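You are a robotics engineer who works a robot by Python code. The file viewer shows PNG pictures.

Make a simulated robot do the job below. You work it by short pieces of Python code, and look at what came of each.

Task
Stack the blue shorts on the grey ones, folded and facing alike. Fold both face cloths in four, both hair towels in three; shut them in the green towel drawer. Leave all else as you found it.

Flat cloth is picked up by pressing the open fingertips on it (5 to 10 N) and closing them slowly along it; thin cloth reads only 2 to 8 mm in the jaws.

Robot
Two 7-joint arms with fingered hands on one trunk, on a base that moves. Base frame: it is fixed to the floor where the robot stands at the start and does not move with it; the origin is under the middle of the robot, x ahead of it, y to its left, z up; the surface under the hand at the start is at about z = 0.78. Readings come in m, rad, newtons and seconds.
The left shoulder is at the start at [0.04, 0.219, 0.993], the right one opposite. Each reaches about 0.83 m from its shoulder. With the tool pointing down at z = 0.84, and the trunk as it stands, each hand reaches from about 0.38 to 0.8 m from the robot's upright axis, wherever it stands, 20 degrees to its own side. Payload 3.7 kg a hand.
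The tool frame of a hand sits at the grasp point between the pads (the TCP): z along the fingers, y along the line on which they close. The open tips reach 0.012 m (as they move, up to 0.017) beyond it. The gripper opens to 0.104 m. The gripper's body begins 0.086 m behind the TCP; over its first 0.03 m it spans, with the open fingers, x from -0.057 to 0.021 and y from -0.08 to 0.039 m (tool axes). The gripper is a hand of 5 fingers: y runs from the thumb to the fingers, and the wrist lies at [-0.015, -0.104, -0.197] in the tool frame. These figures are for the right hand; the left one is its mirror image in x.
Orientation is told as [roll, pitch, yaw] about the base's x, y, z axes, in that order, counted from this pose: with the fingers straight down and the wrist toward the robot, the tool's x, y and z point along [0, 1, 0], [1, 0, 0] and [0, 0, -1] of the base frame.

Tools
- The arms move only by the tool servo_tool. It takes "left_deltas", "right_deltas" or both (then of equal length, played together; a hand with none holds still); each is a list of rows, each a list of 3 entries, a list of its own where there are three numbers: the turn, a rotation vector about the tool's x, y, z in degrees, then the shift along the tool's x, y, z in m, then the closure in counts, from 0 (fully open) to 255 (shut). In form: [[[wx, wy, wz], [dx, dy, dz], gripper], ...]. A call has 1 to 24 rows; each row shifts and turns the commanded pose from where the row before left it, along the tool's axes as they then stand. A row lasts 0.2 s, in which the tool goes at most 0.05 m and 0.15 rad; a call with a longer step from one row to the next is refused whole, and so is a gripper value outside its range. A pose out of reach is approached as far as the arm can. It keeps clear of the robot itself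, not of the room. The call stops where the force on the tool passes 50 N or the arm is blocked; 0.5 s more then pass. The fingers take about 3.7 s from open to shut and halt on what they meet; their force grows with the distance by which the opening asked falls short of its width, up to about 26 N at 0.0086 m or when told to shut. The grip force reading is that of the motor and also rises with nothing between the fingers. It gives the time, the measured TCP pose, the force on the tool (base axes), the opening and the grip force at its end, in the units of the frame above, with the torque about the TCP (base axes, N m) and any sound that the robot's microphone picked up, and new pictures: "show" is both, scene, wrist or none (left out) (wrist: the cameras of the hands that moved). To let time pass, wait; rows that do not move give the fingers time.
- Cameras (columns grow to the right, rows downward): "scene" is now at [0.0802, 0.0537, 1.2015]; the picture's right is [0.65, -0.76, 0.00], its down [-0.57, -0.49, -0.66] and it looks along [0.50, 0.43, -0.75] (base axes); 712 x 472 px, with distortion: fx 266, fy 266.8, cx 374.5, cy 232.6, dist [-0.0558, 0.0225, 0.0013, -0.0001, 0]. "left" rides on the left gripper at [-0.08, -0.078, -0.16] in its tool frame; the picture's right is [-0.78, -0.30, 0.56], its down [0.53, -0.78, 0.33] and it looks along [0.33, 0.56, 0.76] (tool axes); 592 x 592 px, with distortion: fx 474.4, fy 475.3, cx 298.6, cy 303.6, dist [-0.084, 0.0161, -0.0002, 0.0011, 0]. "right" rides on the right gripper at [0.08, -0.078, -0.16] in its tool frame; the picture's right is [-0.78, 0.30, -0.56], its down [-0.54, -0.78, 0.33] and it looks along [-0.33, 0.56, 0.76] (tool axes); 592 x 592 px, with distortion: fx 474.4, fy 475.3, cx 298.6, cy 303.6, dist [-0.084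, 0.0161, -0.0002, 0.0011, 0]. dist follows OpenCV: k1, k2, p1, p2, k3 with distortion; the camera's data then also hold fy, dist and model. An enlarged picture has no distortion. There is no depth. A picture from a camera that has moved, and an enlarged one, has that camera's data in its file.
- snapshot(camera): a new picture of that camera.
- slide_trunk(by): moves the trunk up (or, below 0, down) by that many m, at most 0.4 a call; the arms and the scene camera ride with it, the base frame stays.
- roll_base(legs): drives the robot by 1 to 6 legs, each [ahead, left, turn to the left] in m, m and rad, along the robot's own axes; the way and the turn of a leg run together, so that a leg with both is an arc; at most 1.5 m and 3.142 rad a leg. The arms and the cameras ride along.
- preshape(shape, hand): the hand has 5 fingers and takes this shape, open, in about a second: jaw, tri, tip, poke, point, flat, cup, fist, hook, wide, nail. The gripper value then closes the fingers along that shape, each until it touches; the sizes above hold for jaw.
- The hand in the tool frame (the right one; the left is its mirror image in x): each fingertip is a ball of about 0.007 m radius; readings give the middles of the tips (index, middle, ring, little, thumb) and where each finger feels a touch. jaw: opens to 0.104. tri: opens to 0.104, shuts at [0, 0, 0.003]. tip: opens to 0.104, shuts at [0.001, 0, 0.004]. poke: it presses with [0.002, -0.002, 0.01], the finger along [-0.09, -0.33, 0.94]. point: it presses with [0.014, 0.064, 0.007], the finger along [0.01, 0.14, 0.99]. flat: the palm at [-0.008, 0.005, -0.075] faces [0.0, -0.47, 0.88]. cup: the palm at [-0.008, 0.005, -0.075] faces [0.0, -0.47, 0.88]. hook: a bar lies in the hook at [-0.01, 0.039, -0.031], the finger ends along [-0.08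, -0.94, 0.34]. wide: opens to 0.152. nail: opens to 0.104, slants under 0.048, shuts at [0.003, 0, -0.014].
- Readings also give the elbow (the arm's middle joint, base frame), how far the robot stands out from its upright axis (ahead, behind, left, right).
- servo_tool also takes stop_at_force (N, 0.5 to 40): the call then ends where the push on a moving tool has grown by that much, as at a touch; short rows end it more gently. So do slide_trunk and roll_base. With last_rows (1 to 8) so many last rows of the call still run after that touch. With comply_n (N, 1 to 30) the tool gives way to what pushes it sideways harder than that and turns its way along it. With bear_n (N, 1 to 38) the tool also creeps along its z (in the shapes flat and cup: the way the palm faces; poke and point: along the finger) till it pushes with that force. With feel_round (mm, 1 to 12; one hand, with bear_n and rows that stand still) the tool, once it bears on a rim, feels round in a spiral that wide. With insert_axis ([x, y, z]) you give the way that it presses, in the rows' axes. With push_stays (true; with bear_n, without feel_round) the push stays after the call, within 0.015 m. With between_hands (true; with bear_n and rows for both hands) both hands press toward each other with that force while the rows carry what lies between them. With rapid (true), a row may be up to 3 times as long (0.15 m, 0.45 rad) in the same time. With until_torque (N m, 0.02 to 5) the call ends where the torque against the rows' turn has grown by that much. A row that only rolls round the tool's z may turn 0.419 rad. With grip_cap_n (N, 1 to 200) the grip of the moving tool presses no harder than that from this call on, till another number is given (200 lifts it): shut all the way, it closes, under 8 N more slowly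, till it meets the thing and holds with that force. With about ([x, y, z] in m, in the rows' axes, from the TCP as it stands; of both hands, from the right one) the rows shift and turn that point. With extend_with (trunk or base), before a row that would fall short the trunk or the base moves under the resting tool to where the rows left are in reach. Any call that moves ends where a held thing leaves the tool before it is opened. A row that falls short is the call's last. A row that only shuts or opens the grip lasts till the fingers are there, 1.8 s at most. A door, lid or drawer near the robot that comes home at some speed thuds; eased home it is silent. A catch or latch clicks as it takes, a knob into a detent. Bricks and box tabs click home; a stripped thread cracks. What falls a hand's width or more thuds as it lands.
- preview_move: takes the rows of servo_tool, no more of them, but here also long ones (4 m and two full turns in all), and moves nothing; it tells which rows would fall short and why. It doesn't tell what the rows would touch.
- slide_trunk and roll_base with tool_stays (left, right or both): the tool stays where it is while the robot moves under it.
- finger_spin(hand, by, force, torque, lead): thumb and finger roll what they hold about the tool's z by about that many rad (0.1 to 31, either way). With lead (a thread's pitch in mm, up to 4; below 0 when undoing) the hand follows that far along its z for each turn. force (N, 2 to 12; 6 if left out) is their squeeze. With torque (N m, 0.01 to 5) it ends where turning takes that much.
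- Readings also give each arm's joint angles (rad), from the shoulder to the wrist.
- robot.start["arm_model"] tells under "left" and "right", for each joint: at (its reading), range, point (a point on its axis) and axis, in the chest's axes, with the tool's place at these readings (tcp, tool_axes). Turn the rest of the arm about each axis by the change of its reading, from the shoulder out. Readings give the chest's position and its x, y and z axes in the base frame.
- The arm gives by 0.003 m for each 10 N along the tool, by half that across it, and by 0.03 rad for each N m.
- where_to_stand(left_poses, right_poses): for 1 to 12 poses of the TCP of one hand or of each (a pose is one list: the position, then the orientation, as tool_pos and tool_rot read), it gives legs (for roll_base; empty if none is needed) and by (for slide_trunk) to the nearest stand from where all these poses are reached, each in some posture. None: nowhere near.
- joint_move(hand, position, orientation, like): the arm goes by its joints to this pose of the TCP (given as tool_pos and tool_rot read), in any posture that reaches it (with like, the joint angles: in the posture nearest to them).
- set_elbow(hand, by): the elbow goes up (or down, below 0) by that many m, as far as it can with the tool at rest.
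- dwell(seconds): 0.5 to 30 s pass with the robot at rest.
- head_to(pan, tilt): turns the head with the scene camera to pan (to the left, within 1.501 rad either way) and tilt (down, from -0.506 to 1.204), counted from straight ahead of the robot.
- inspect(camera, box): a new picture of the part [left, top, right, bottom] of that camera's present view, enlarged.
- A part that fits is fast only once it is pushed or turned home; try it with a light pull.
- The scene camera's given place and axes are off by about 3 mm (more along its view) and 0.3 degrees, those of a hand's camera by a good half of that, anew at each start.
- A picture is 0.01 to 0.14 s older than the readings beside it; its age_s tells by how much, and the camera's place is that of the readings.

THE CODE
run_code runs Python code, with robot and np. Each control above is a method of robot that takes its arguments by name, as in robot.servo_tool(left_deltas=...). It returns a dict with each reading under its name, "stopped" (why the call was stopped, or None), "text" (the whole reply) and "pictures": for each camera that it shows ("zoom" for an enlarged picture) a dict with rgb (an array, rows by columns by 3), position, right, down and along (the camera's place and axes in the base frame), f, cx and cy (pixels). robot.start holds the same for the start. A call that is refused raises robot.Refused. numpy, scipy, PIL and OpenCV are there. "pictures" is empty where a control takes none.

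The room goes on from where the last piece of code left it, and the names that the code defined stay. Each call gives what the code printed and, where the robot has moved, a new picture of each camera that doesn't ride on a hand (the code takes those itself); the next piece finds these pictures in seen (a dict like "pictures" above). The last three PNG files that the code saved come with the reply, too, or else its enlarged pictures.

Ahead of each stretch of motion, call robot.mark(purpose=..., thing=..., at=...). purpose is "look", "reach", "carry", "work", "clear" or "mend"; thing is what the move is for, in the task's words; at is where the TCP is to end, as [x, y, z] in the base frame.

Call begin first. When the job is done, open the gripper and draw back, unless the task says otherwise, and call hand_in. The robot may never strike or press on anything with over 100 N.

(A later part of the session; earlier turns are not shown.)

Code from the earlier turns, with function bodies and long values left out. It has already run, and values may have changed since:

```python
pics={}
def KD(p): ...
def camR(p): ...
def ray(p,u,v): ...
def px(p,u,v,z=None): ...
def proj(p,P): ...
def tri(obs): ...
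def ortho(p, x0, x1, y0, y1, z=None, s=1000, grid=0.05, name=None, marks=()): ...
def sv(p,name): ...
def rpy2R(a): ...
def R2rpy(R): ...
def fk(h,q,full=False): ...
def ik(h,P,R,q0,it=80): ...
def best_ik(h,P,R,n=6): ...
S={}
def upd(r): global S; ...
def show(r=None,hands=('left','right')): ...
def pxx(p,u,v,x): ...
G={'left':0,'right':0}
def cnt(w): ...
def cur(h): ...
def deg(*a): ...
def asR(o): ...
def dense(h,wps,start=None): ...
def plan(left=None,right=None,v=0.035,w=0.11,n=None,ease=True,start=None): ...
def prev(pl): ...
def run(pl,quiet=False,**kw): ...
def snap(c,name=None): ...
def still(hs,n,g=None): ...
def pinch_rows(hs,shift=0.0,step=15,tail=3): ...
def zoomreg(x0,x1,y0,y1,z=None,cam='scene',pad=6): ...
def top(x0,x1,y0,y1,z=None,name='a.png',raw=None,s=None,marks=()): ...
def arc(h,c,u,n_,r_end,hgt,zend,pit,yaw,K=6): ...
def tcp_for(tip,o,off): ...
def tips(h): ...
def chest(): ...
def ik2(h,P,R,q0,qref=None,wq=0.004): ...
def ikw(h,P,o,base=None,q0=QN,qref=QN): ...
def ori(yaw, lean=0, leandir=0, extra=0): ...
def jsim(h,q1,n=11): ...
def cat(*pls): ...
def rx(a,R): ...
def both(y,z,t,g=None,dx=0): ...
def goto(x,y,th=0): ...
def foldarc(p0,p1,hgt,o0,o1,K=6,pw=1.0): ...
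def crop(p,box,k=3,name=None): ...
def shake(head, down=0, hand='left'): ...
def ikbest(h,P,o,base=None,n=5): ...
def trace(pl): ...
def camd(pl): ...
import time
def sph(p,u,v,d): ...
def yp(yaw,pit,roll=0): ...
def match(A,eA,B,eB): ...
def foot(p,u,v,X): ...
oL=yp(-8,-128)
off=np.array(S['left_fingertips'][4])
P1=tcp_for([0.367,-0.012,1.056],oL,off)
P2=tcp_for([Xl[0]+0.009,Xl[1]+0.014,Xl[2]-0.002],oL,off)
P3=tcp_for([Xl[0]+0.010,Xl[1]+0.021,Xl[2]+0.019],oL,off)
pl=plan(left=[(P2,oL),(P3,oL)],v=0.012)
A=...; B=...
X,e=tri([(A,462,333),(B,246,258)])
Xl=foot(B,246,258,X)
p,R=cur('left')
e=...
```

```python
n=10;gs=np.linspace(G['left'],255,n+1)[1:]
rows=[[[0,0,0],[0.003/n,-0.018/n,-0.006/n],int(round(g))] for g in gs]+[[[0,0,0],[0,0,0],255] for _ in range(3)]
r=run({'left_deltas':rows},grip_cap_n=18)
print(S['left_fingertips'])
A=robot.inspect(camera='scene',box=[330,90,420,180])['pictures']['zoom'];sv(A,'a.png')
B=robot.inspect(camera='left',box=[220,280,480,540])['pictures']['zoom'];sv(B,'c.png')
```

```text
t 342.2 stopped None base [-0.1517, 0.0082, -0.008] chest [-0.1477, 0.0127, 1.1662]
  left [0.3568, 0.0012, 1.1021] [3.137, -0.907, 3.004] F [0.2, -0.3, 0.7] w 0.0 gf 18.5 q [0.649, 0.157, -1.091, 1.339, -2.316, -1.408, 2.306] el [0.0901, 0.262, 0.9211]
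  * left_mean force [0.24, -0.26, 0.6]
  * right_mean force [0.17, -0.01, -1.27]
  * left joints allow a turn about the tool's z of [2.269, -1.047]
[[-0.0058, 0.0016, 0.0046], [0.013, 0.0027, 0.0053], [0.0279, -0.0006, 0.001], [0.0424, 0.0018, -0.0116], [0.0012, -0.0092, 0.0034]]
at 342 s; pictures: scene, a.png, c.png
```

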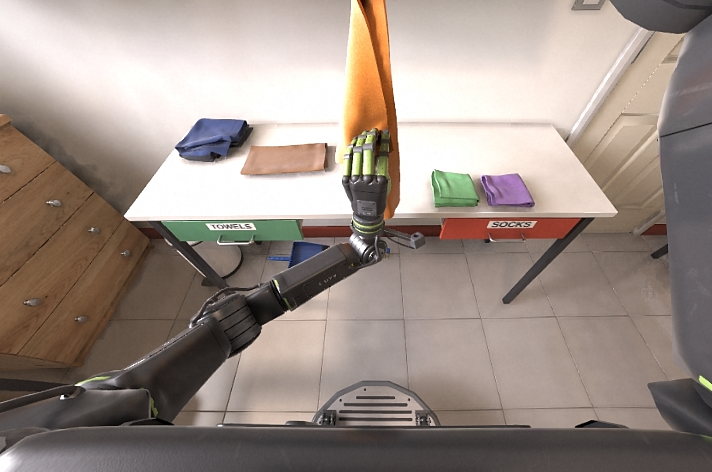

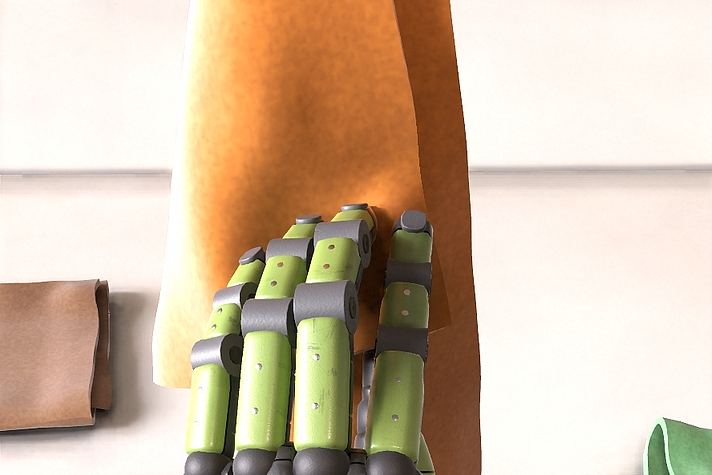

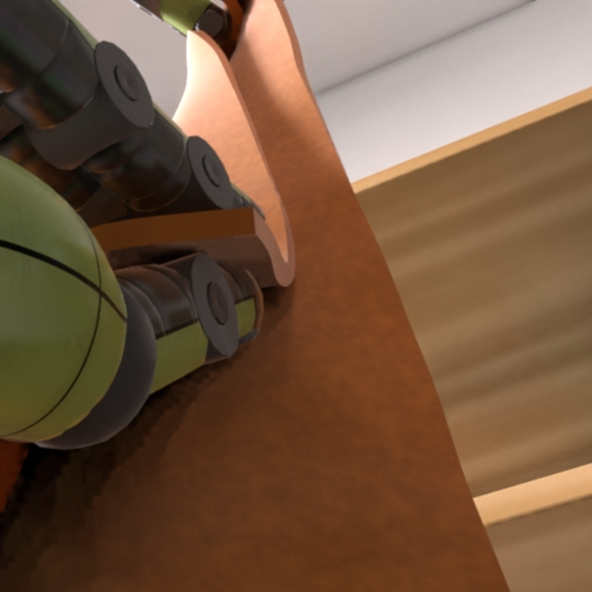

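```python
pl=plan(left=[((0.32,0.055,1.105),yp(-15,-108)),((0.34,0.11,1.105),yp(-25,-80)),((0.37,0.118,1.10),yp(-30,-55))],
        right=[((0.385,-0.025,1.27),ori(-18,10,-108,-46)),((0.38,-0.082,1.19),ori(-2,4,-92,-52)),((0.37,-0.098,1.10),yp(8,-55))],w=0.085,v=0.028)
t=trace(pl);print(np.round([np.linalg.norm(a[0]-b[0]) for a,b in zip(t['left'],t['right'])],3));print(camd(pl))
if prev(pl):
    robot.mark(purpose='work',thing='orange hair towel (spread it by its short edge)',at=[0.37,0.118,1.10])
    r=run(pl)
    time.sleep(1)
    z=robot.inspect(camera='scene',box=[250,60,510,320])['pictures']['zoom'];sv(z,'a.png')
    sv(snap('left'),'b.png');sv(snap('right'),'c.png')
```

```text
[0.201 0.198 0.195 0.193 0.193 0.194 0.196 0.198 0.202 0.206 0.21  0.213
 0.214 0.214 0.214 0.215 0.216 0.216 0.216]
[0.479 0.469 0.445 0.417 0.389 0.362 0.335 0.307 0.281 0.256 0.234 0.215
 0.199 0.187 0.178 0.173 0.174 0.177 0.18 ]
18 rows: every row is in reach
left fingertips at the last pose, as now bent (base frame): [[0.371, 0.111, 1.099], [0.38, 0.126, 1.098], [0.384, 0.141, 1.099], [0.383, 0.159, 1.108], [0.368, 0.121, 1.09]]
right fingertips at the last pose, as now bent (base frame): [[0.38, -0.09, 1.109], [0.381, -0.107, 1.108], [0.376, -0.124, 1.105], [0.37, -0.141, 1.113], [0.368, -0.096, 1.099]]
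t 346.9 stopped None base [-0.1517, 0.0082, -0.008] chest [-0.1481, 0.0123, 1.1663]
  left [0.3693, 0.1169, 1.0992] [-0.012, -0.963, -0.517] F [0.1, -2.5, 0.1] w 0.0 gf 17.8 q [0.995, 1.042, -1.059, 2.269, -0.035, -0.625, 1.328] el [0.0448, 0.4949, 1.08]
  right [0.3693, -0.0982, 1.1005] [0.0, -0.958, 0.143] F [-0.1, 1.6, -0.8] w 0.006 gf 18.0 q [1.93, 0.756, -2.126, 2.354, -0.131, -1.41, 1.977] el [0.1182, -0.4141, 1.2424]
  * left joints allow a turn about the tool's z of [5.236, -1.745]
  * right joints allow a turn about the tool's z of [1.222, -5.934]
at 348 s; pictures: scene, a.png, b.png, c.png
```

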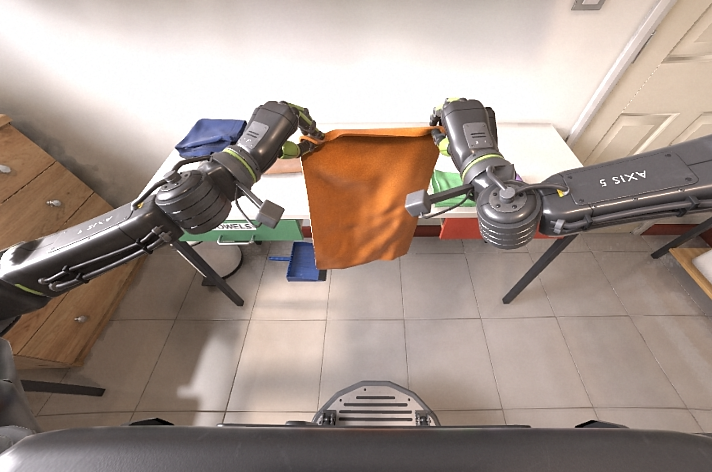

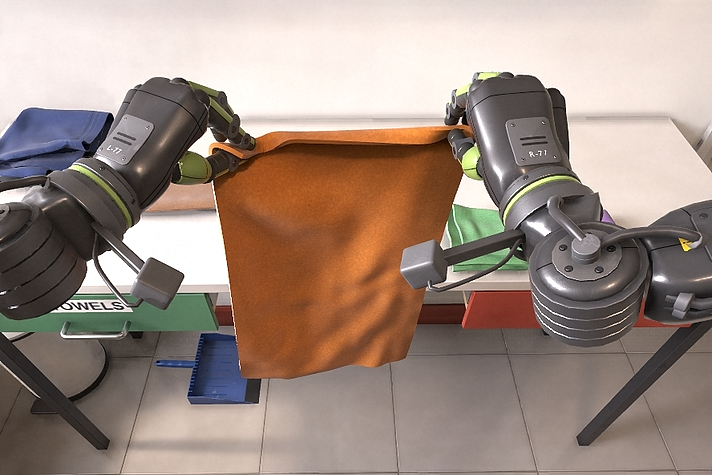

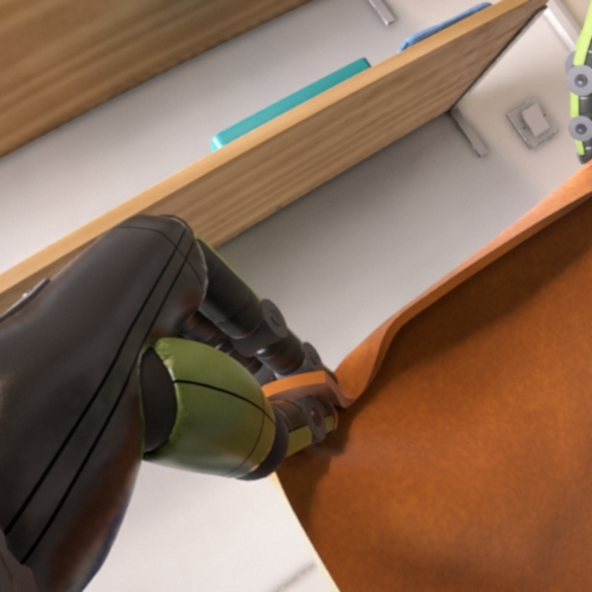

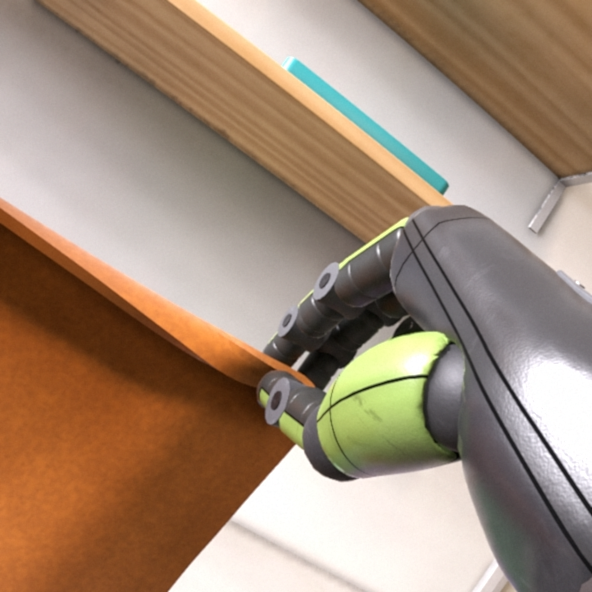

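```python
p=seen['scene']
for u,v in [(301,155),(438,148),(316,267),(408,253)]: print(pxx(p,u,v,0.375).round(3))
YL,YR=0.110,-0.100
pl=plan(left=[((0.385,YL,0.97),yp(-30,-48)),((0.44,YL,0.885),yp(-30,-38)),((0.54,YL,0.865),yp(-30,-30))],
        right=[((0.385,YR,0.97),yp(6,-48)),((0.44,YR,0.885),yp(4,-38)),((0.54,YR,0.865),yp(2,-28))],v=0.03)
if prev(pl):
    robot.mark(purpose='work',thing='orange hair towel (lay it flat on the table)',at=[0.885,YL,0.82])
    r=run(pl)
    z=robot.inspect(camera='scene',box=[250,100,510,360])['pictures']['zoom'];sv(z,'a.png')
```

```text
[0.375 0.152 1.055]
[ 0.375 -0.11   1.07 ]
[0.375 0.198 0.626]
[ 0.375 -0.089  0.707]
13 rows: every row is in reach
left fingertips at the last pose, as now bent (base frame): [[0.54, 0.107, 0.863], [0.551, 0.122, 0.862], [0.555, 0.136, 0.865], [0.558, 0.152, 0.877], [0.536, 0.117, 0.857]]
right fingertips at the last pose, as now bent (base frame): [[0.554, -0.094, 0.867], [0.554, -0.111, 0.868], [0.546, -0.127, 0.868], [0.543, -0.143, 0.88], [0.539, -0.097, 0.865]]
t 352.9 stopped None base [-0.1517, 0.0082, -0.008] chest [-0.1465, 0.0126, 1.1665]
  left [0.5411, 0.1116, 0.8657] [0.002, -0.523, -0.522] F [-0.1, -3.0, 0.1] w 0.0 gf 17.7 q [1.269, 0.564, -1.662, 1.222, 0.288, -0.187, 1.182] el [0.158, 0.3818, 1.0821]
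  right [0.5402, -0.1004, 0.8653] [-0.004, -0.485, 0.035] F [-0.1, 2.2, -0.9] w 0.006 gf 17.7 q [1.546, 0.372, -2.142, 1.339, 0.199, -0.791, 1.95] el [0.189, -0.309, 1.1488]
  * left joints allow a turn about the tool's z of [1.047, -2.443]
  * right joints allow a turn about the tool's z of [1.745, -1.745]
at 353 s; pictures: scene, a.png
```

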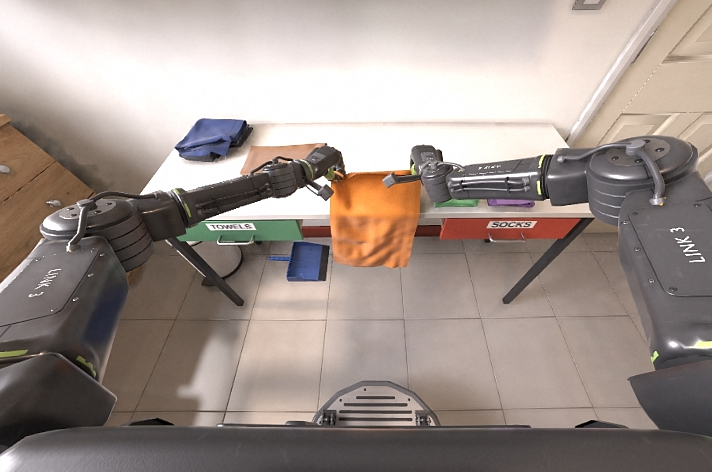

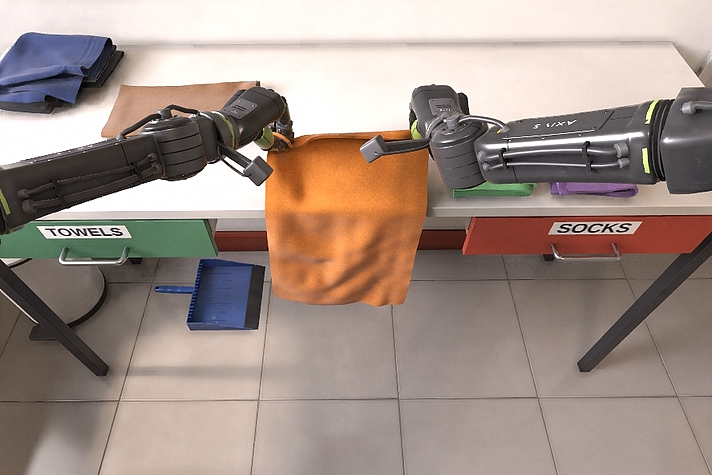

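```python
print(px(z,266,205),px(z,427,205))
r=goto(0.118,0.008,0.0)
top(0.42,0.98,-0.3,0.3,0.781,'a.png',raw='b.png')
```

```text
[0.477 0.142 0.778] [ 0.475 -0.125  0.778]
t 358.6 stopped None base [0.1185, 0.0136, 0.004] chest [0.1224, 0.0138, 1.1665]
  left [0.8089, 0.1191, 0.8655] [0.002, -0.524, -0.513] F [0.0, -2.8, 0.0] w 0.0 gf 18.0 q [1.267, 0.564, -1.66, 1.223, 0.288, -0.188, 1.182] el [0.423, 0.3858, 1.0819]
  right [0.8097, -0.0931, 0.8653] [-0.004, -0.485, 0.043] F [0.2, 3.1, -0.9] w 0.006 gf 17.4 q [1.546, 0.372, -2.14, 1.339, 0.197, -0.792, 1.951] el [0.4599, -0.3041, 1.1492]
at 359 s; pictures: scene, a.png, b.png
```

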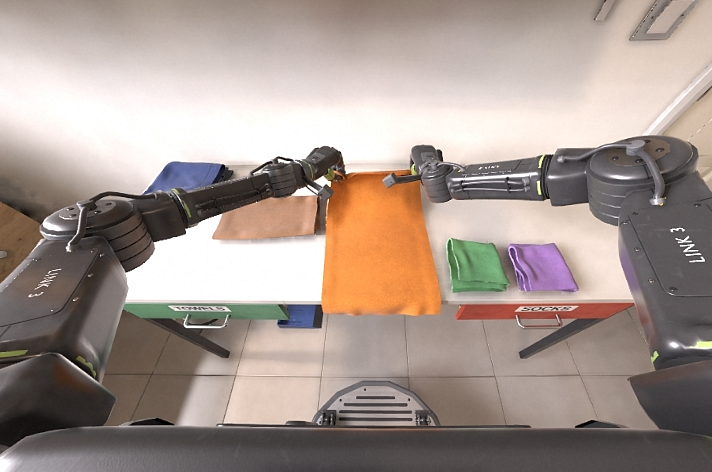

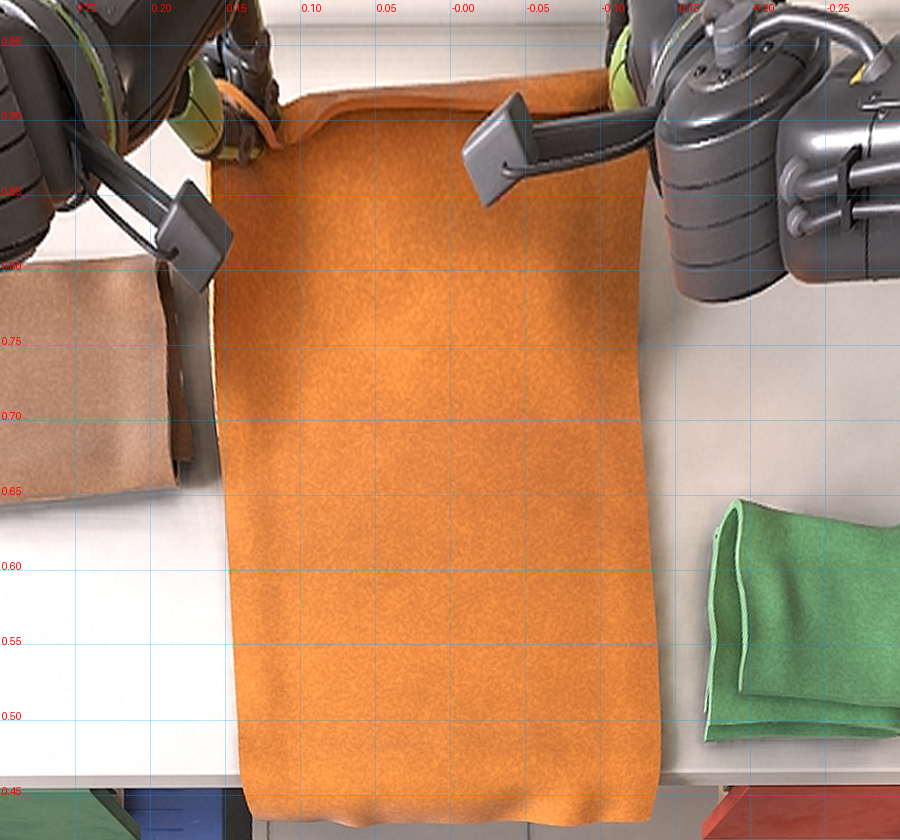

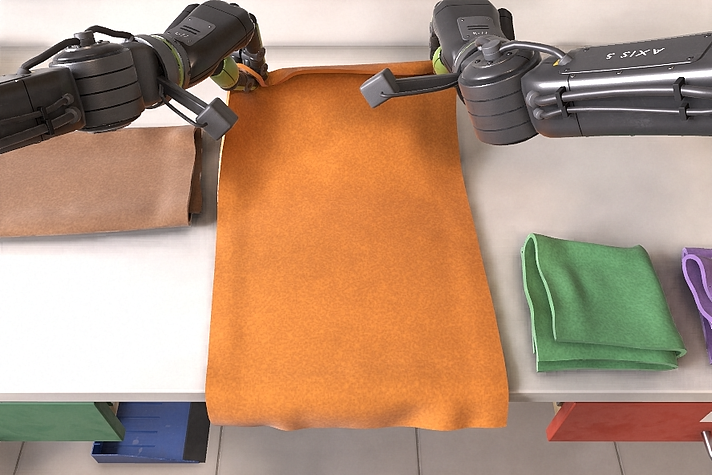

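```python
pl=plan(left=[((0.884,0.110,0.865),yp(-28,-32))],right=[((0.884,-0.099,0.865),yp(2,-30))],v=0.018)
if prev(pl):
    r=run(pl)
    pics['of1']=top(0.42,0.98,-0.3,0.3,0.781,'a.png',raw='b.png')
```

```text
6 rows: every row is in reach
left fingertips at the last pose, as now bent (base frame): [[0.883, 0.104, 0.863], [0.894, 0.119, 0.862], [0.897, 0.134, 0.865], [0.9, 0.15, 0.877], [0.879, 0.115, 0.857]]
right fingertips at the last pose, as now bent (base frame): [[0.898, -0.091, 0.868], [0.896, -0.108, 0.867], [0.89, -0.125, 0.868], [0.886, -0.141, 0.879], [0.882, -0.095, 0.863]]
t 361.8 stopped None base [0.1185, 0.0136, 0.004] chest [0.1227, 0.0137, 1.167]
  left [0.8836, 0.1094, 0.8658] [0.002, -0.557, -0.491] F [0.1, -1.1, -0.1] w 0.0 gf 18.0 q [1.339, 0.271, -1.859, 0.665, 0.424, 0.089, 1.248] el [0.458, 0.2999, 1.0901]
  right [0.8843, -0.0979, 0.8652] [0.002, -0.522, 0.038] F [0.2, 0.9, -0.7] w 0.006 gf 18.1 q [1.463, 0.213, -2.122, 0.876, 0.243, -0.529, 1.895] el [0.4701, -0.2549, 1.1232]
  * left joints allow a turn about the tool's z of [0.175, -1.571]
  * right joints allow a turn about the tool's z of [0.873, -0.873]
at 362 s; pictures: scene, a.png, b.png
```

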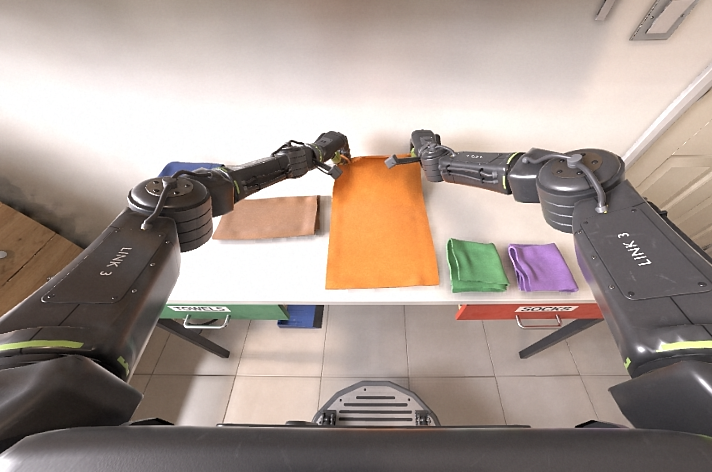

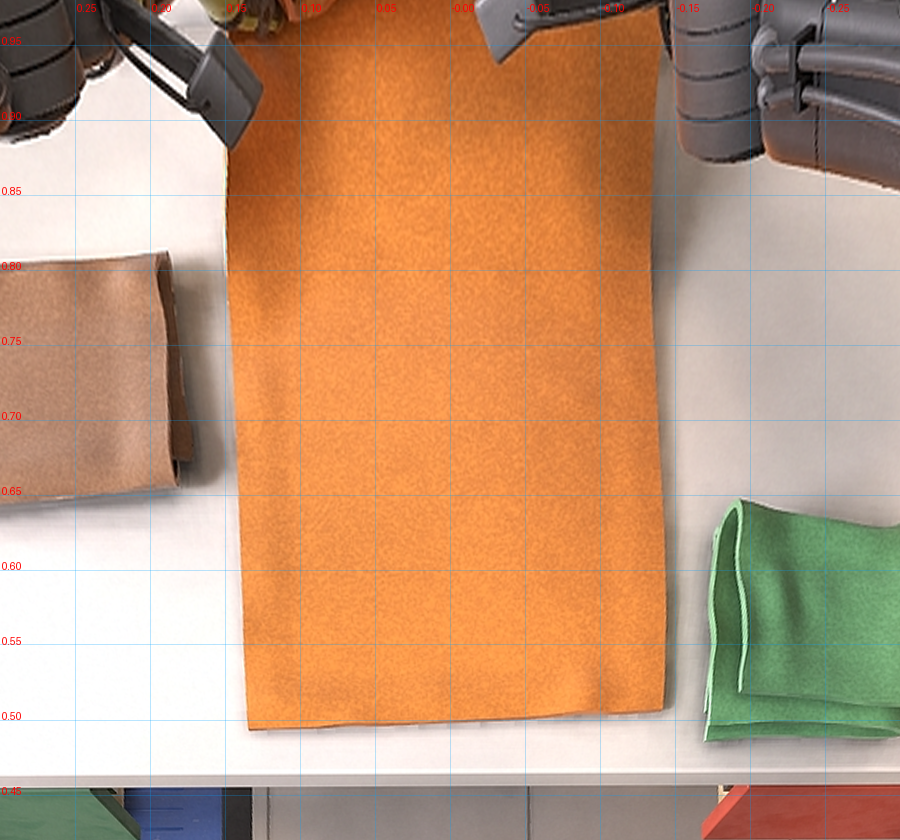

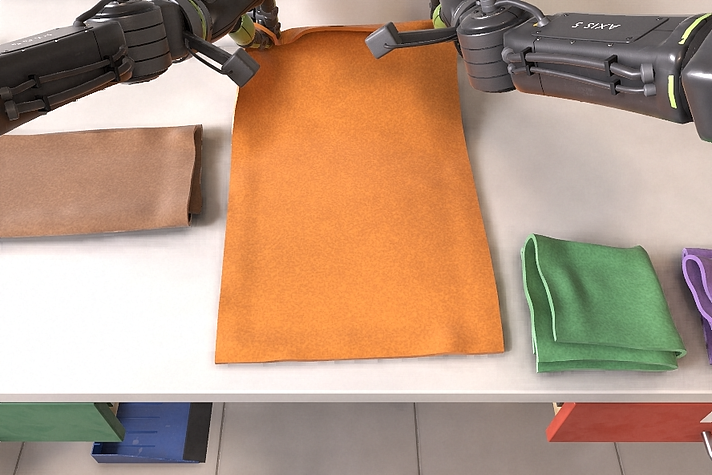

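```python
xs=[(0.85,0.888,-33),(0.80,0.895,-38),(0.745,0.875,-44),(0.707,0.842,-48),(0.690,0.813,-50)]
pl=plan(left=[((x-0.003,0.109,z),yp(-30-2.4*(i+1),pt)) for i,(x,z,pt) in enumerate(xs)],right=[((x,-0.100,z),yp(2.5,pt)) for x,z,pt in xs],v=0.02)
if prev(pl):
    robot.mark(purpose='work',thing='orange hair towel (fold the far third in)',at=[0.69,0.109,0.813])
    r=run(pl)
    top(0.46,0.90,-0.22,0.22,0.785,'a.png',raw='b.png')
    sv(snap('left'),'c.png')
```

```text
14 rows: every row is in reach
left fingertips at the last pose, as now bent (base frame): [[0.686, 0.103, 0.811], [0.7, 0.115, 0.811], [0.706, 0.129, 0.812], [0.71, 0.146, 0.822], [0.686, 0.113, 0.802]]
right fingertips at the last pose, as now bent (base frame): [[0.702, -0.093, 0.819], [0.701, -0.11, 0.818], [0.694, -0.126, 0.816], [0.687, -0.143, 0.826], [0.689, -0.096, 0.809]]
t 365.6 stopped None base [0.1185, 0.0136, 0.004] chest [0.1207, 0.0136, 1.1667]
  left [0.6873, 0.1092, 0.8128] [0.002, -0.871, -0.735] F [0.0, -0.6, 0.3] w 0.0 gf 18.1 q [0.463, 0.628, -0.862, 1.436, -0.063, 0.223, 0.808] el [0.287, 0.407, 0.936]
  right [0.6895, -0.0993, 0.8123] [-0.004, -0.875, 0.042] F [0.3, -0.2, -0.3] w 0.006 gf 18.1 q [1.211, 0.483, -2.175, 1.644, -0.555, -1.414, 2.267] el [0.4249, -0.3378, 1.055]
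  * left joints allow a turn about the tool's z of [4.538, -1.222]
  * right joints allow a turn about the tool's z of [2.618, -5.585]
at 366 s; pictures: scene, a.png, b.png, c.png
```

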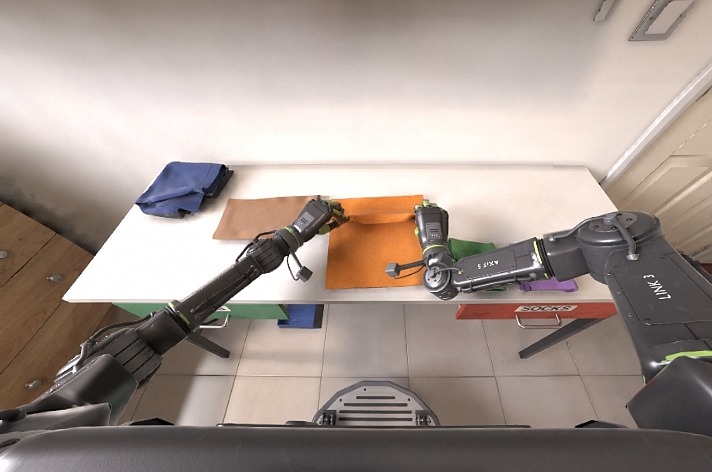

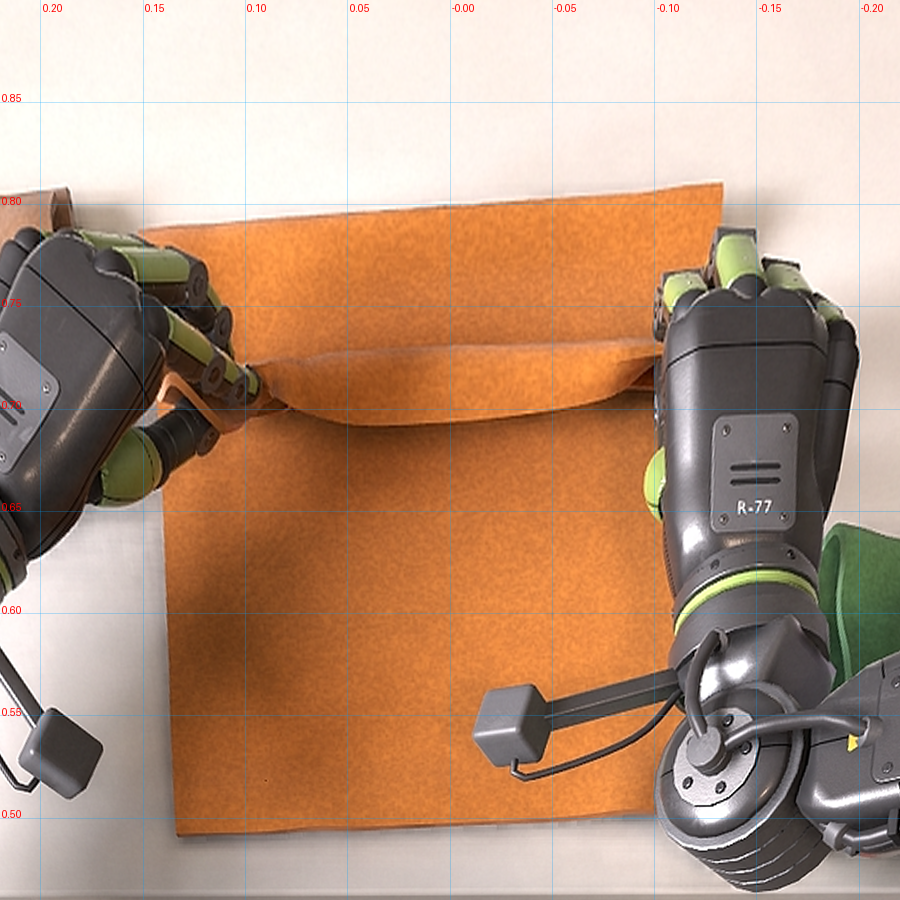

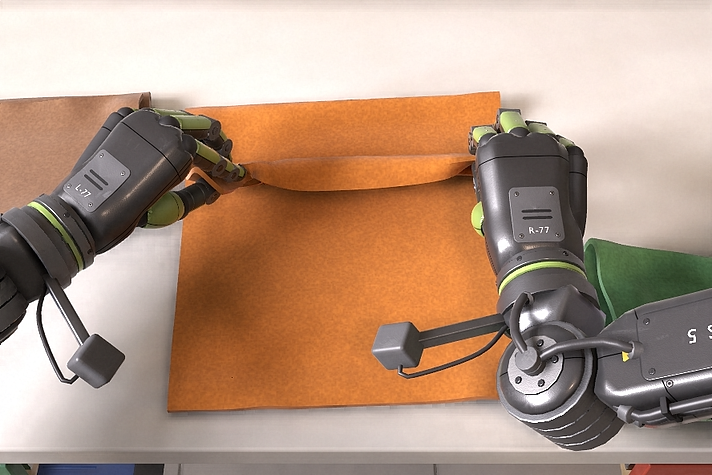

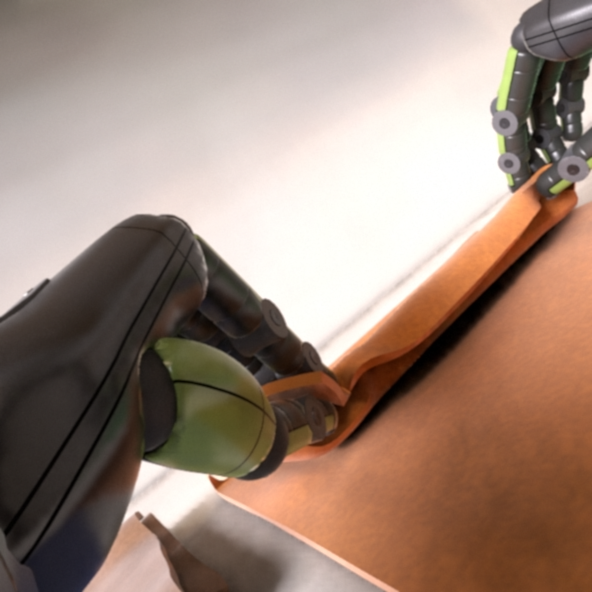

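```python
robot.mark(purpose='clear',thing='orange hair towel',at=[0.62,0.115,0.87])
pL,RL=cur('left');pR,RR=cur('right')
pl=plan(left=[(pL+[-0.008,0.002,0.014],RL,cnt(0.032))],right=[(pR+[-0.008,0,0.014],RR,cnt(0.032))],n=6,ease=False)
r=run(pl,quiet=True,grip_cap_n=12)
pl=plan(left=[(pL+[-0.04,0.02,0.03],yp(-36,-46),cnt(0.036)),((0.585,0.125,0.865),yp(-15,-24),cnt(0.036))],right=[(pR+[-0.042,0,0.03],yp(2.5,-46),cnt(0.036)),((0.585,-0.105,0.865),yp(2.5,-24),cnt(0.036))],v=0.025)
if prev(pl): r=run(pl)
top(0.46,0.90,-0.22,0.22,0.785,'a.png',raw='b.png')
sv(snap('left'),'c.png')
```

```text
8 rows: every row is in reach
left fingertips at the last pose, as now bent (base frame): [[0.61, 0.112, 0.872], [0.614, 0.128, 0.872], [0.612, 0.146, 0.874], [0.614, 0.162, 0.886], [0.565, 0.13, 0.852]]
right fingertips at the last pose, as now bent (base frame): [[0.608, -0.098, 0.87], [0.609, -0.115, 0.87], [0.609, -0.132, 0.874], [0.606, -0.146, 0.887], [0.565, -0.106, 0.852]]
t 370.0 stopped None base [0.1185, 0.0136, 0.004] chest [0.12, 0.0133, 1.1669]
  left [0.5852, 0.1244, 0.8647] [-0.002, -0.424, -0.262] F [0.4, -0.2, 0.2] w 0.0352 gf 0.1 q [0.349, 0.679, -0.796, 2.208, 0.0, -1.08, 0.848] el [0.2579, 0.421, 0.932]
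  right [0.5859, -0.1054, 0.8642] [0.005, -0.421, 0.04] F [0.7, -0.1, -0.4] w 0.0348 gf 0.1 q [1.452, 0.693, -2.098, 2.213, 0.012, -1.403, 1.951] el [0.4109, -0.394, 1.1268]
  * left joints allow a turn about the tool's z of [5.061, -1.571]
  * right joints allow a turn about the tool's z of [1.396, -1.396]
at 370 s; pictures: scene, a.png, b.png, c.png
```

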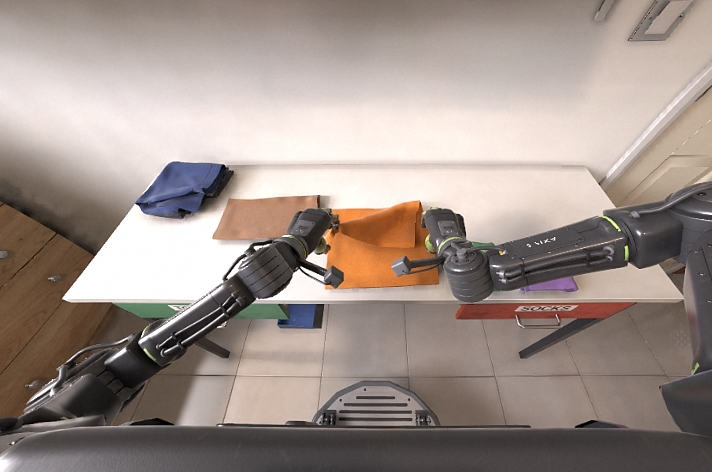

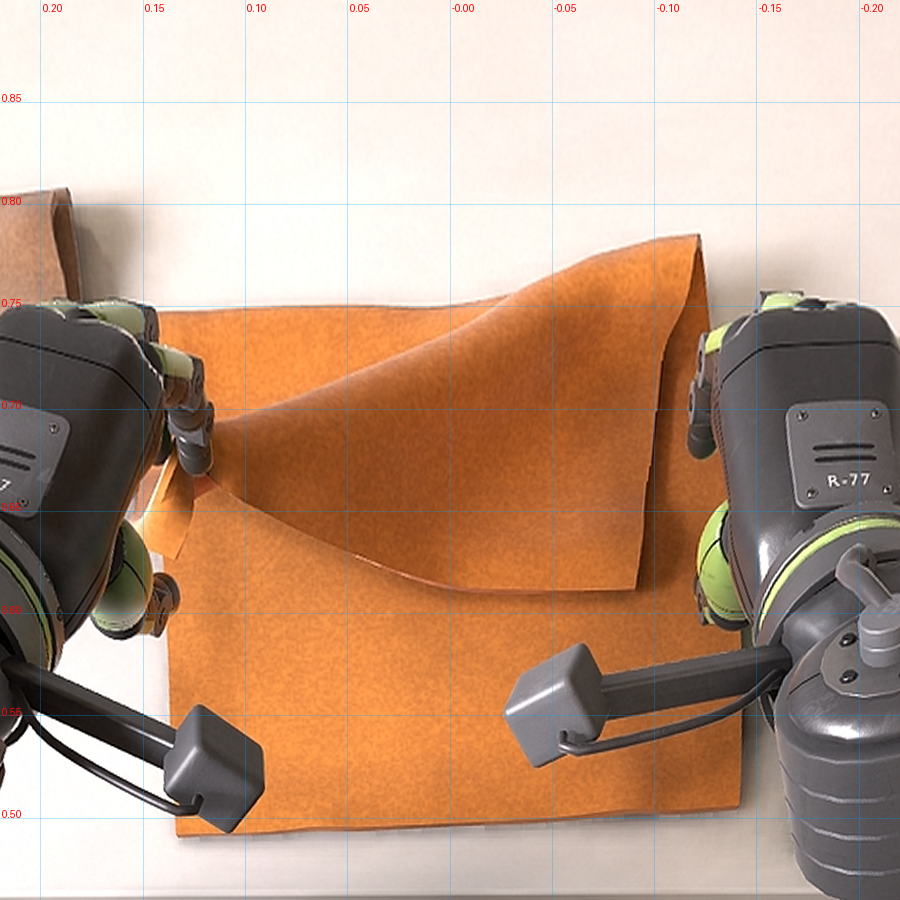

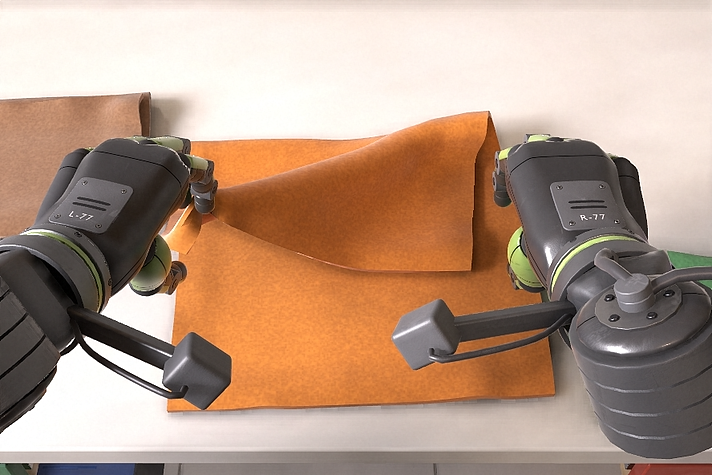

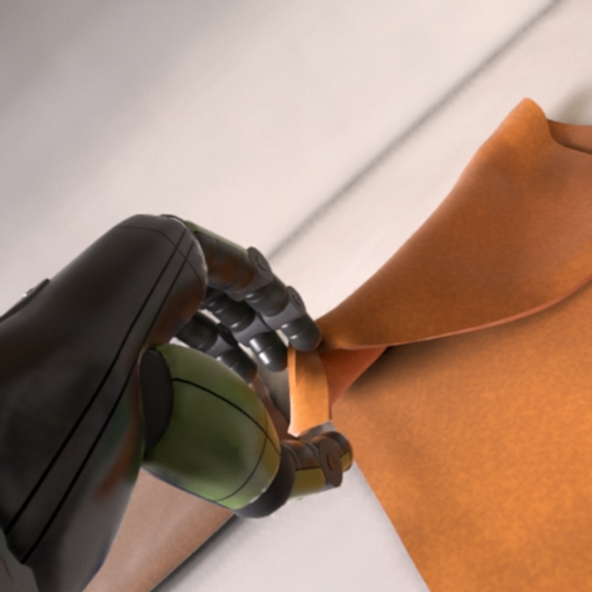

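```python
sv(robot.inspect(camera='left',box=[200,270,400,470])['pictures']['zoom'],'a.png')
sv(robot.inspect(camera='scene',box=[300,200,370,270])['pictures']['zoom'],'b.png')
sv(snap('right'),'c.png')
print(S['left_fingertips'],[k for k in S.keys()])
print(S['text'])
```

```text
[[-0.0052, 0.025, 0.0037], [0.0111, 0.0254, 0.0041], [0.0282, 0.025, -0.0005], [0.0419, 0.0266, -0.012], [-0.0006, -0.026, 0.0031]] ['stopped', 'text', 'clock', 'left_tool_pos', 'left_tool_rot', 'left_wrist_force', 'left_torque', 'left_grip_width', 'left_grasp_force', 'left_shape', 'left_fingertips', 'left_joint angles', 'left_elbow', 'right_tool_pos', 'right_tool_rot', 'right_wrist_force', 'right_torque', 'right_grip_width', 'right_grasp_force', 'right_shape', 'right_fingertips', 'right_joint angles', 'right_elbow', 'trunk travel left (down, up)', 'robot x, y, heading', 'stands out', 'chest position', 'chest axes', 'head pan, tilt', "left joints allow a turn about the tool's z of", "right joints allow a turn about the tool's z of", 'left_mean force', 'right_mean force', 'left_touch', 'right_touch', 'stopped in row 4 (right hand)']
clock: 370.0
left_tool_pos: [0.5852, 0.1244, 0.8647]
left_tool_rot: [-0.002, -0.424, -0.262]
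left_wrist_force: [0.4, -0.2, 0.2]
left_torque: [0.04, 0.07, 0.0]
left_grip_width: 0.0352
left_grasp_force: 0.1
left_shape: jaw
left_fingertips: [[-0.0052, 0.025, 0.0037], [0.0111, 0.0254, 0.0041], [0.0282, 0.025, -0.0005], [0.0419, 0.0266, -0.012], [-0.0006, -0.026, 0.0031]]
left_joint angles: [0.349, 0.679, -0.796, 2.208, 0.0, -1.08, 0.848]
left_elbow: [0.2579, 0.421, 0.932]
right_tool_pos: [0.5859, -0.1054, 0.8642]
right_tool_rot: [0.005, -0.421, 0.04]
right_wrist_force: [0.7, -0.1, -0.4]
right_torque: [0.01, -0.01, 0.04]
right_grip_width: 0.0348
right_grasp_force: 0.1
right_shape: jaw
right_fingertips: [[0.0064, 0.0253, 0.0037], [-0.0105, 0.0258, 0.004], [-0.0284, 0.0269, 0.0004], [-0.042, 0.0276, -0.0127], [-0.0002, -0.0261, 0.0028]]
right_joint angles: [1.452, 0.693, -2.098, 2.213, 0.012, -1.403, 1.951]
right_elbow: [0.4109, -0.394, 1.1268]
left joints allow a turn about the tool's z of: [5.061, -1.571]
right joints allow a turn about the tool's z of: [1.396, -1.396]
trunk travel left (down, up): [-0.404, 0.067]
robot x, y, heading: [0.1185, 0.0136, 0.004]
stands out: [0.52, 0.34, 0.48, 0.48]
chest position: [0.12, 0.0133, 1.1669]
chest axes: [[1.0, 0.003, -0.0016], [-0.003, 1.0, 0.0], [0.0016, 0.0, 1.0]]
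head pan, tilt: [0.002, 0.918]
at 370 s; pictures: a.png, b.png, c.png
```

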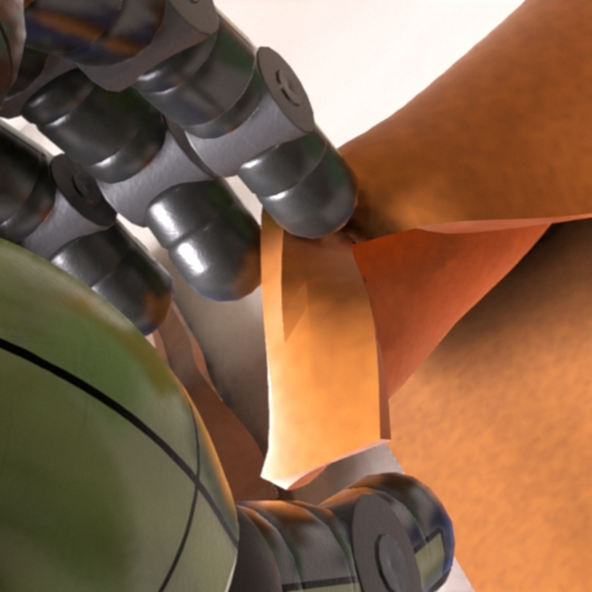

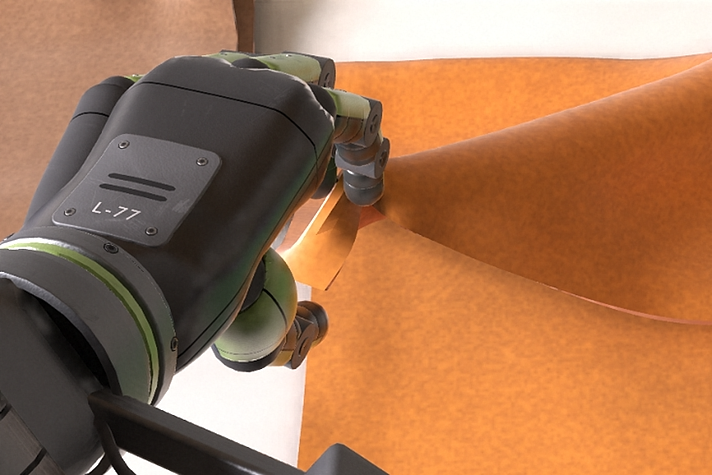

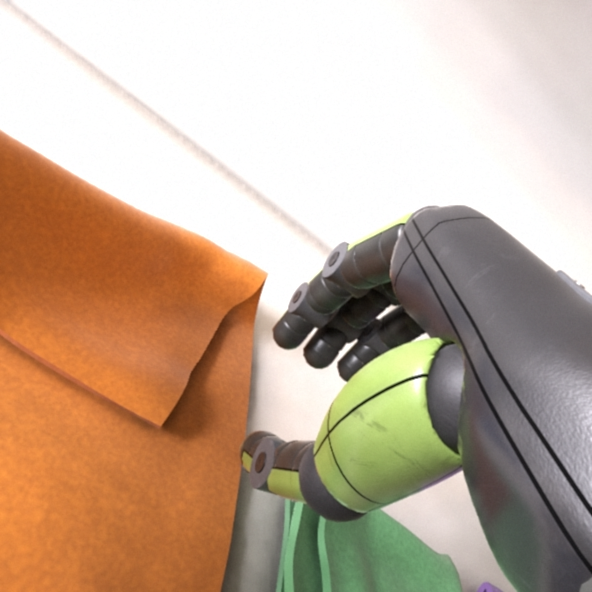

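```python
A=robot.inspect(camera='scene',box=[320,190,450,277])['pictures']['zoom'];sv(A,'a.png');pics['m1']=A
B=snap('left');sv(B,'b.png');pics['m1l']=B
Cc=snap('right');pics['m1r']=Cc
print(tri([(seen['scene'],414,248),(Cc,163,426)]))
```

```text
(array([ 0.643, -0.097,  0.737]), [0.0010990250799749824, 0.0010990250799748644])
at 370 s; pictures: a.png, b.png
```

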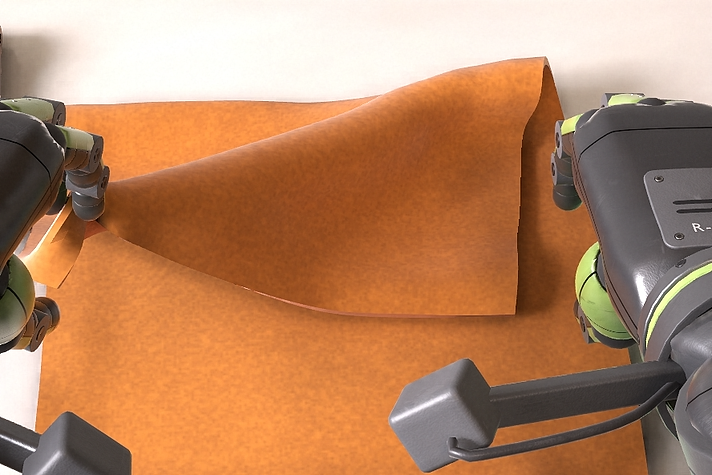

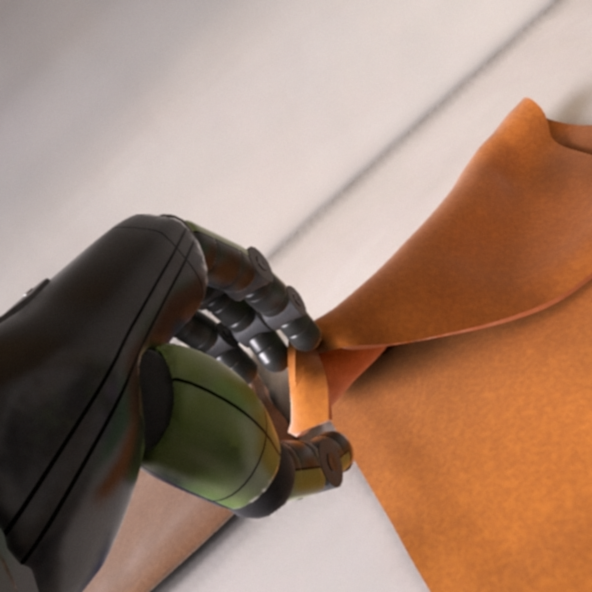

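```python
print('edge');match(A,[(120,233),(160,254),(200,271),(245,288),(290,302),(330,311)],B,[(325,350),(390,344),(450,333),(510,318),(550,303),(591,279)])
print('ridge');match(A,[(150,172),(250,143),(350,107),(450,73),(540,58)],B,[(318,320),(380,268),(440,205),(480,145),(525,99)])
print(px(A,515,314,0.785),px(Cc,163,426,0.785),px(A,545,58,0.80),px(Cc,266,273,0.80))
print(tri([(A,546,58),(Cc,266,273)]),tri([(A,546,58),(B,528,98)]))
```

```text
edge
(120, 233) [363. 346.] [0.62  0.098 0.837] 0.0
(160, 254) [406. 341.] [0.618 0.081 0.823] 0.0001
(200, 271) [447. 333.] [0.618 0.062 0.809] 0.0
(245, 288) [491. 323.] [0.619 0.041 0.795] 0.0
(290, 302) [531. 310.] [0.62  0.02  0.781] 0.0
(330, 311) [564. 295.] [ 0.62  -0.     0.773] 0.0
ridge
(150, 172) [351. 292.] [0.647 0.085 0.848] 0.0001
(250, 143) [407. 240.] [0.683 0.04  0.828] 0.0001
(350, 107) [449. 191.] [ 0.723 -0.011  0.811] 0.0001
(450, 73) [486. 138.] [ 0.752 -0.065  0.806] 0.0
(540, 58) [525.  99.] [ 0.77  -0.116  0.8  ] 0.0002
[ 0.611 -0.09   0.785] [ 0.604 -0.083  0.785] [ 0.769 -0.118  0.8  ] [ 0.771 -0.11   0.8  ]
(array([ 0.77 , -0.115,  0.8  ]), [0.00451396103692281, 0.004513961036922754]) (array([ 0.772, -0.119,  0.797]), [0.00018826093280130808, 0.00018826093280133313])
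at 370 s; pictures: none, as the robot has not moved
```

```python
robot.mark(purpose='mend',thing='orange hair towel (flap drawn askew by the caught corner)',at=[0.63,-0.03,0.812])
pL,RL=cur('left')
oS=yp(22,-45)
pl=plan(left=[(pL+[0.010,0.002,0.025],RL),(pL+[0.02,0.004,0.048],RL)],right=[((0.572,-0.06,0.845),yp(12,-35),cnt(0.036)),((0.585,-0.02,0.818),oS,cnt(0.036))],v=0.022)
print(camd(pl))
if prev(pl):
    r=run(pl)
    A=robot.inspect(camera='scene',box=[320,180,450,277])['pictures']['zoom'];sv(A,'a.png');pics['m2']=A
    B=snap('right');sv(B,'b.png');pics['m2r']=B
    Cc=snap('left');sv(Cc,'c.png');pics['m2l']=Cc
    print(tips('right').round(3))
```

```text
[0.115 0.113 0.112 0.121 0.137 0.158 0.178 0.186]
7 rows: every row is in reach
left fingertips at the last pose, as now bent (base frame): [[0.627, 0.117, 0.919], [0.63, 0.134, 0.92], [0.634, 0.15, 0.923], [0.635, 0.165, 0.934], [0.583, 0.135, 0.899]]
right fingertips at the last pose, as now bent (base frame): [[0.601, -0.007, 0.833], [0.608, -0.022, 0.833], [0.612, -0.039, 0.837], [0.61, -0.055, 0.847], [0.57, -0.026, 0.798]]
t 372.2 stopped None base [0.1185, 0.0136, 0.004] chest [0.1201, 0.0136, 1.167]
  left [0.6056, 0.1297, 0.9123] [-0.005, -0.426, -0.26] F [0.2, -0.3, 0.0] w 0.035 gf 0.1 q [0.482, 0.679, -0.75, 2.225, 0.159, -1.176, 0.794] el [0.2881, 0.422, 0.9479]
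  right [0.5848, -0.0194, 0.818] [-0.007, -0.777, 0.394] F [0.4, -0.5, -0.4] w 0.0348 gf 0.1 q [1.189, 0.545, -2.189, 1.948, -0.703, -1.297, 2.103] el [0.4148, -0.3552, 1.0528]
  * left joints allow a turn about the tool's z of [4.712, -1.396]
  * right joints allow a turn about the tool's z of [2.618, -1.92]
[[ 0.601 -0.006  0.833]
 [ 0.608 -0.021  0.833]
 [ 0.614 -0.038  0.837]
 [ 0.611 -0.054  0.847]
 [ 0.57  -0.026  0.798]]
at 373 s; pictures: scene, a.png, b.png, c.png
```

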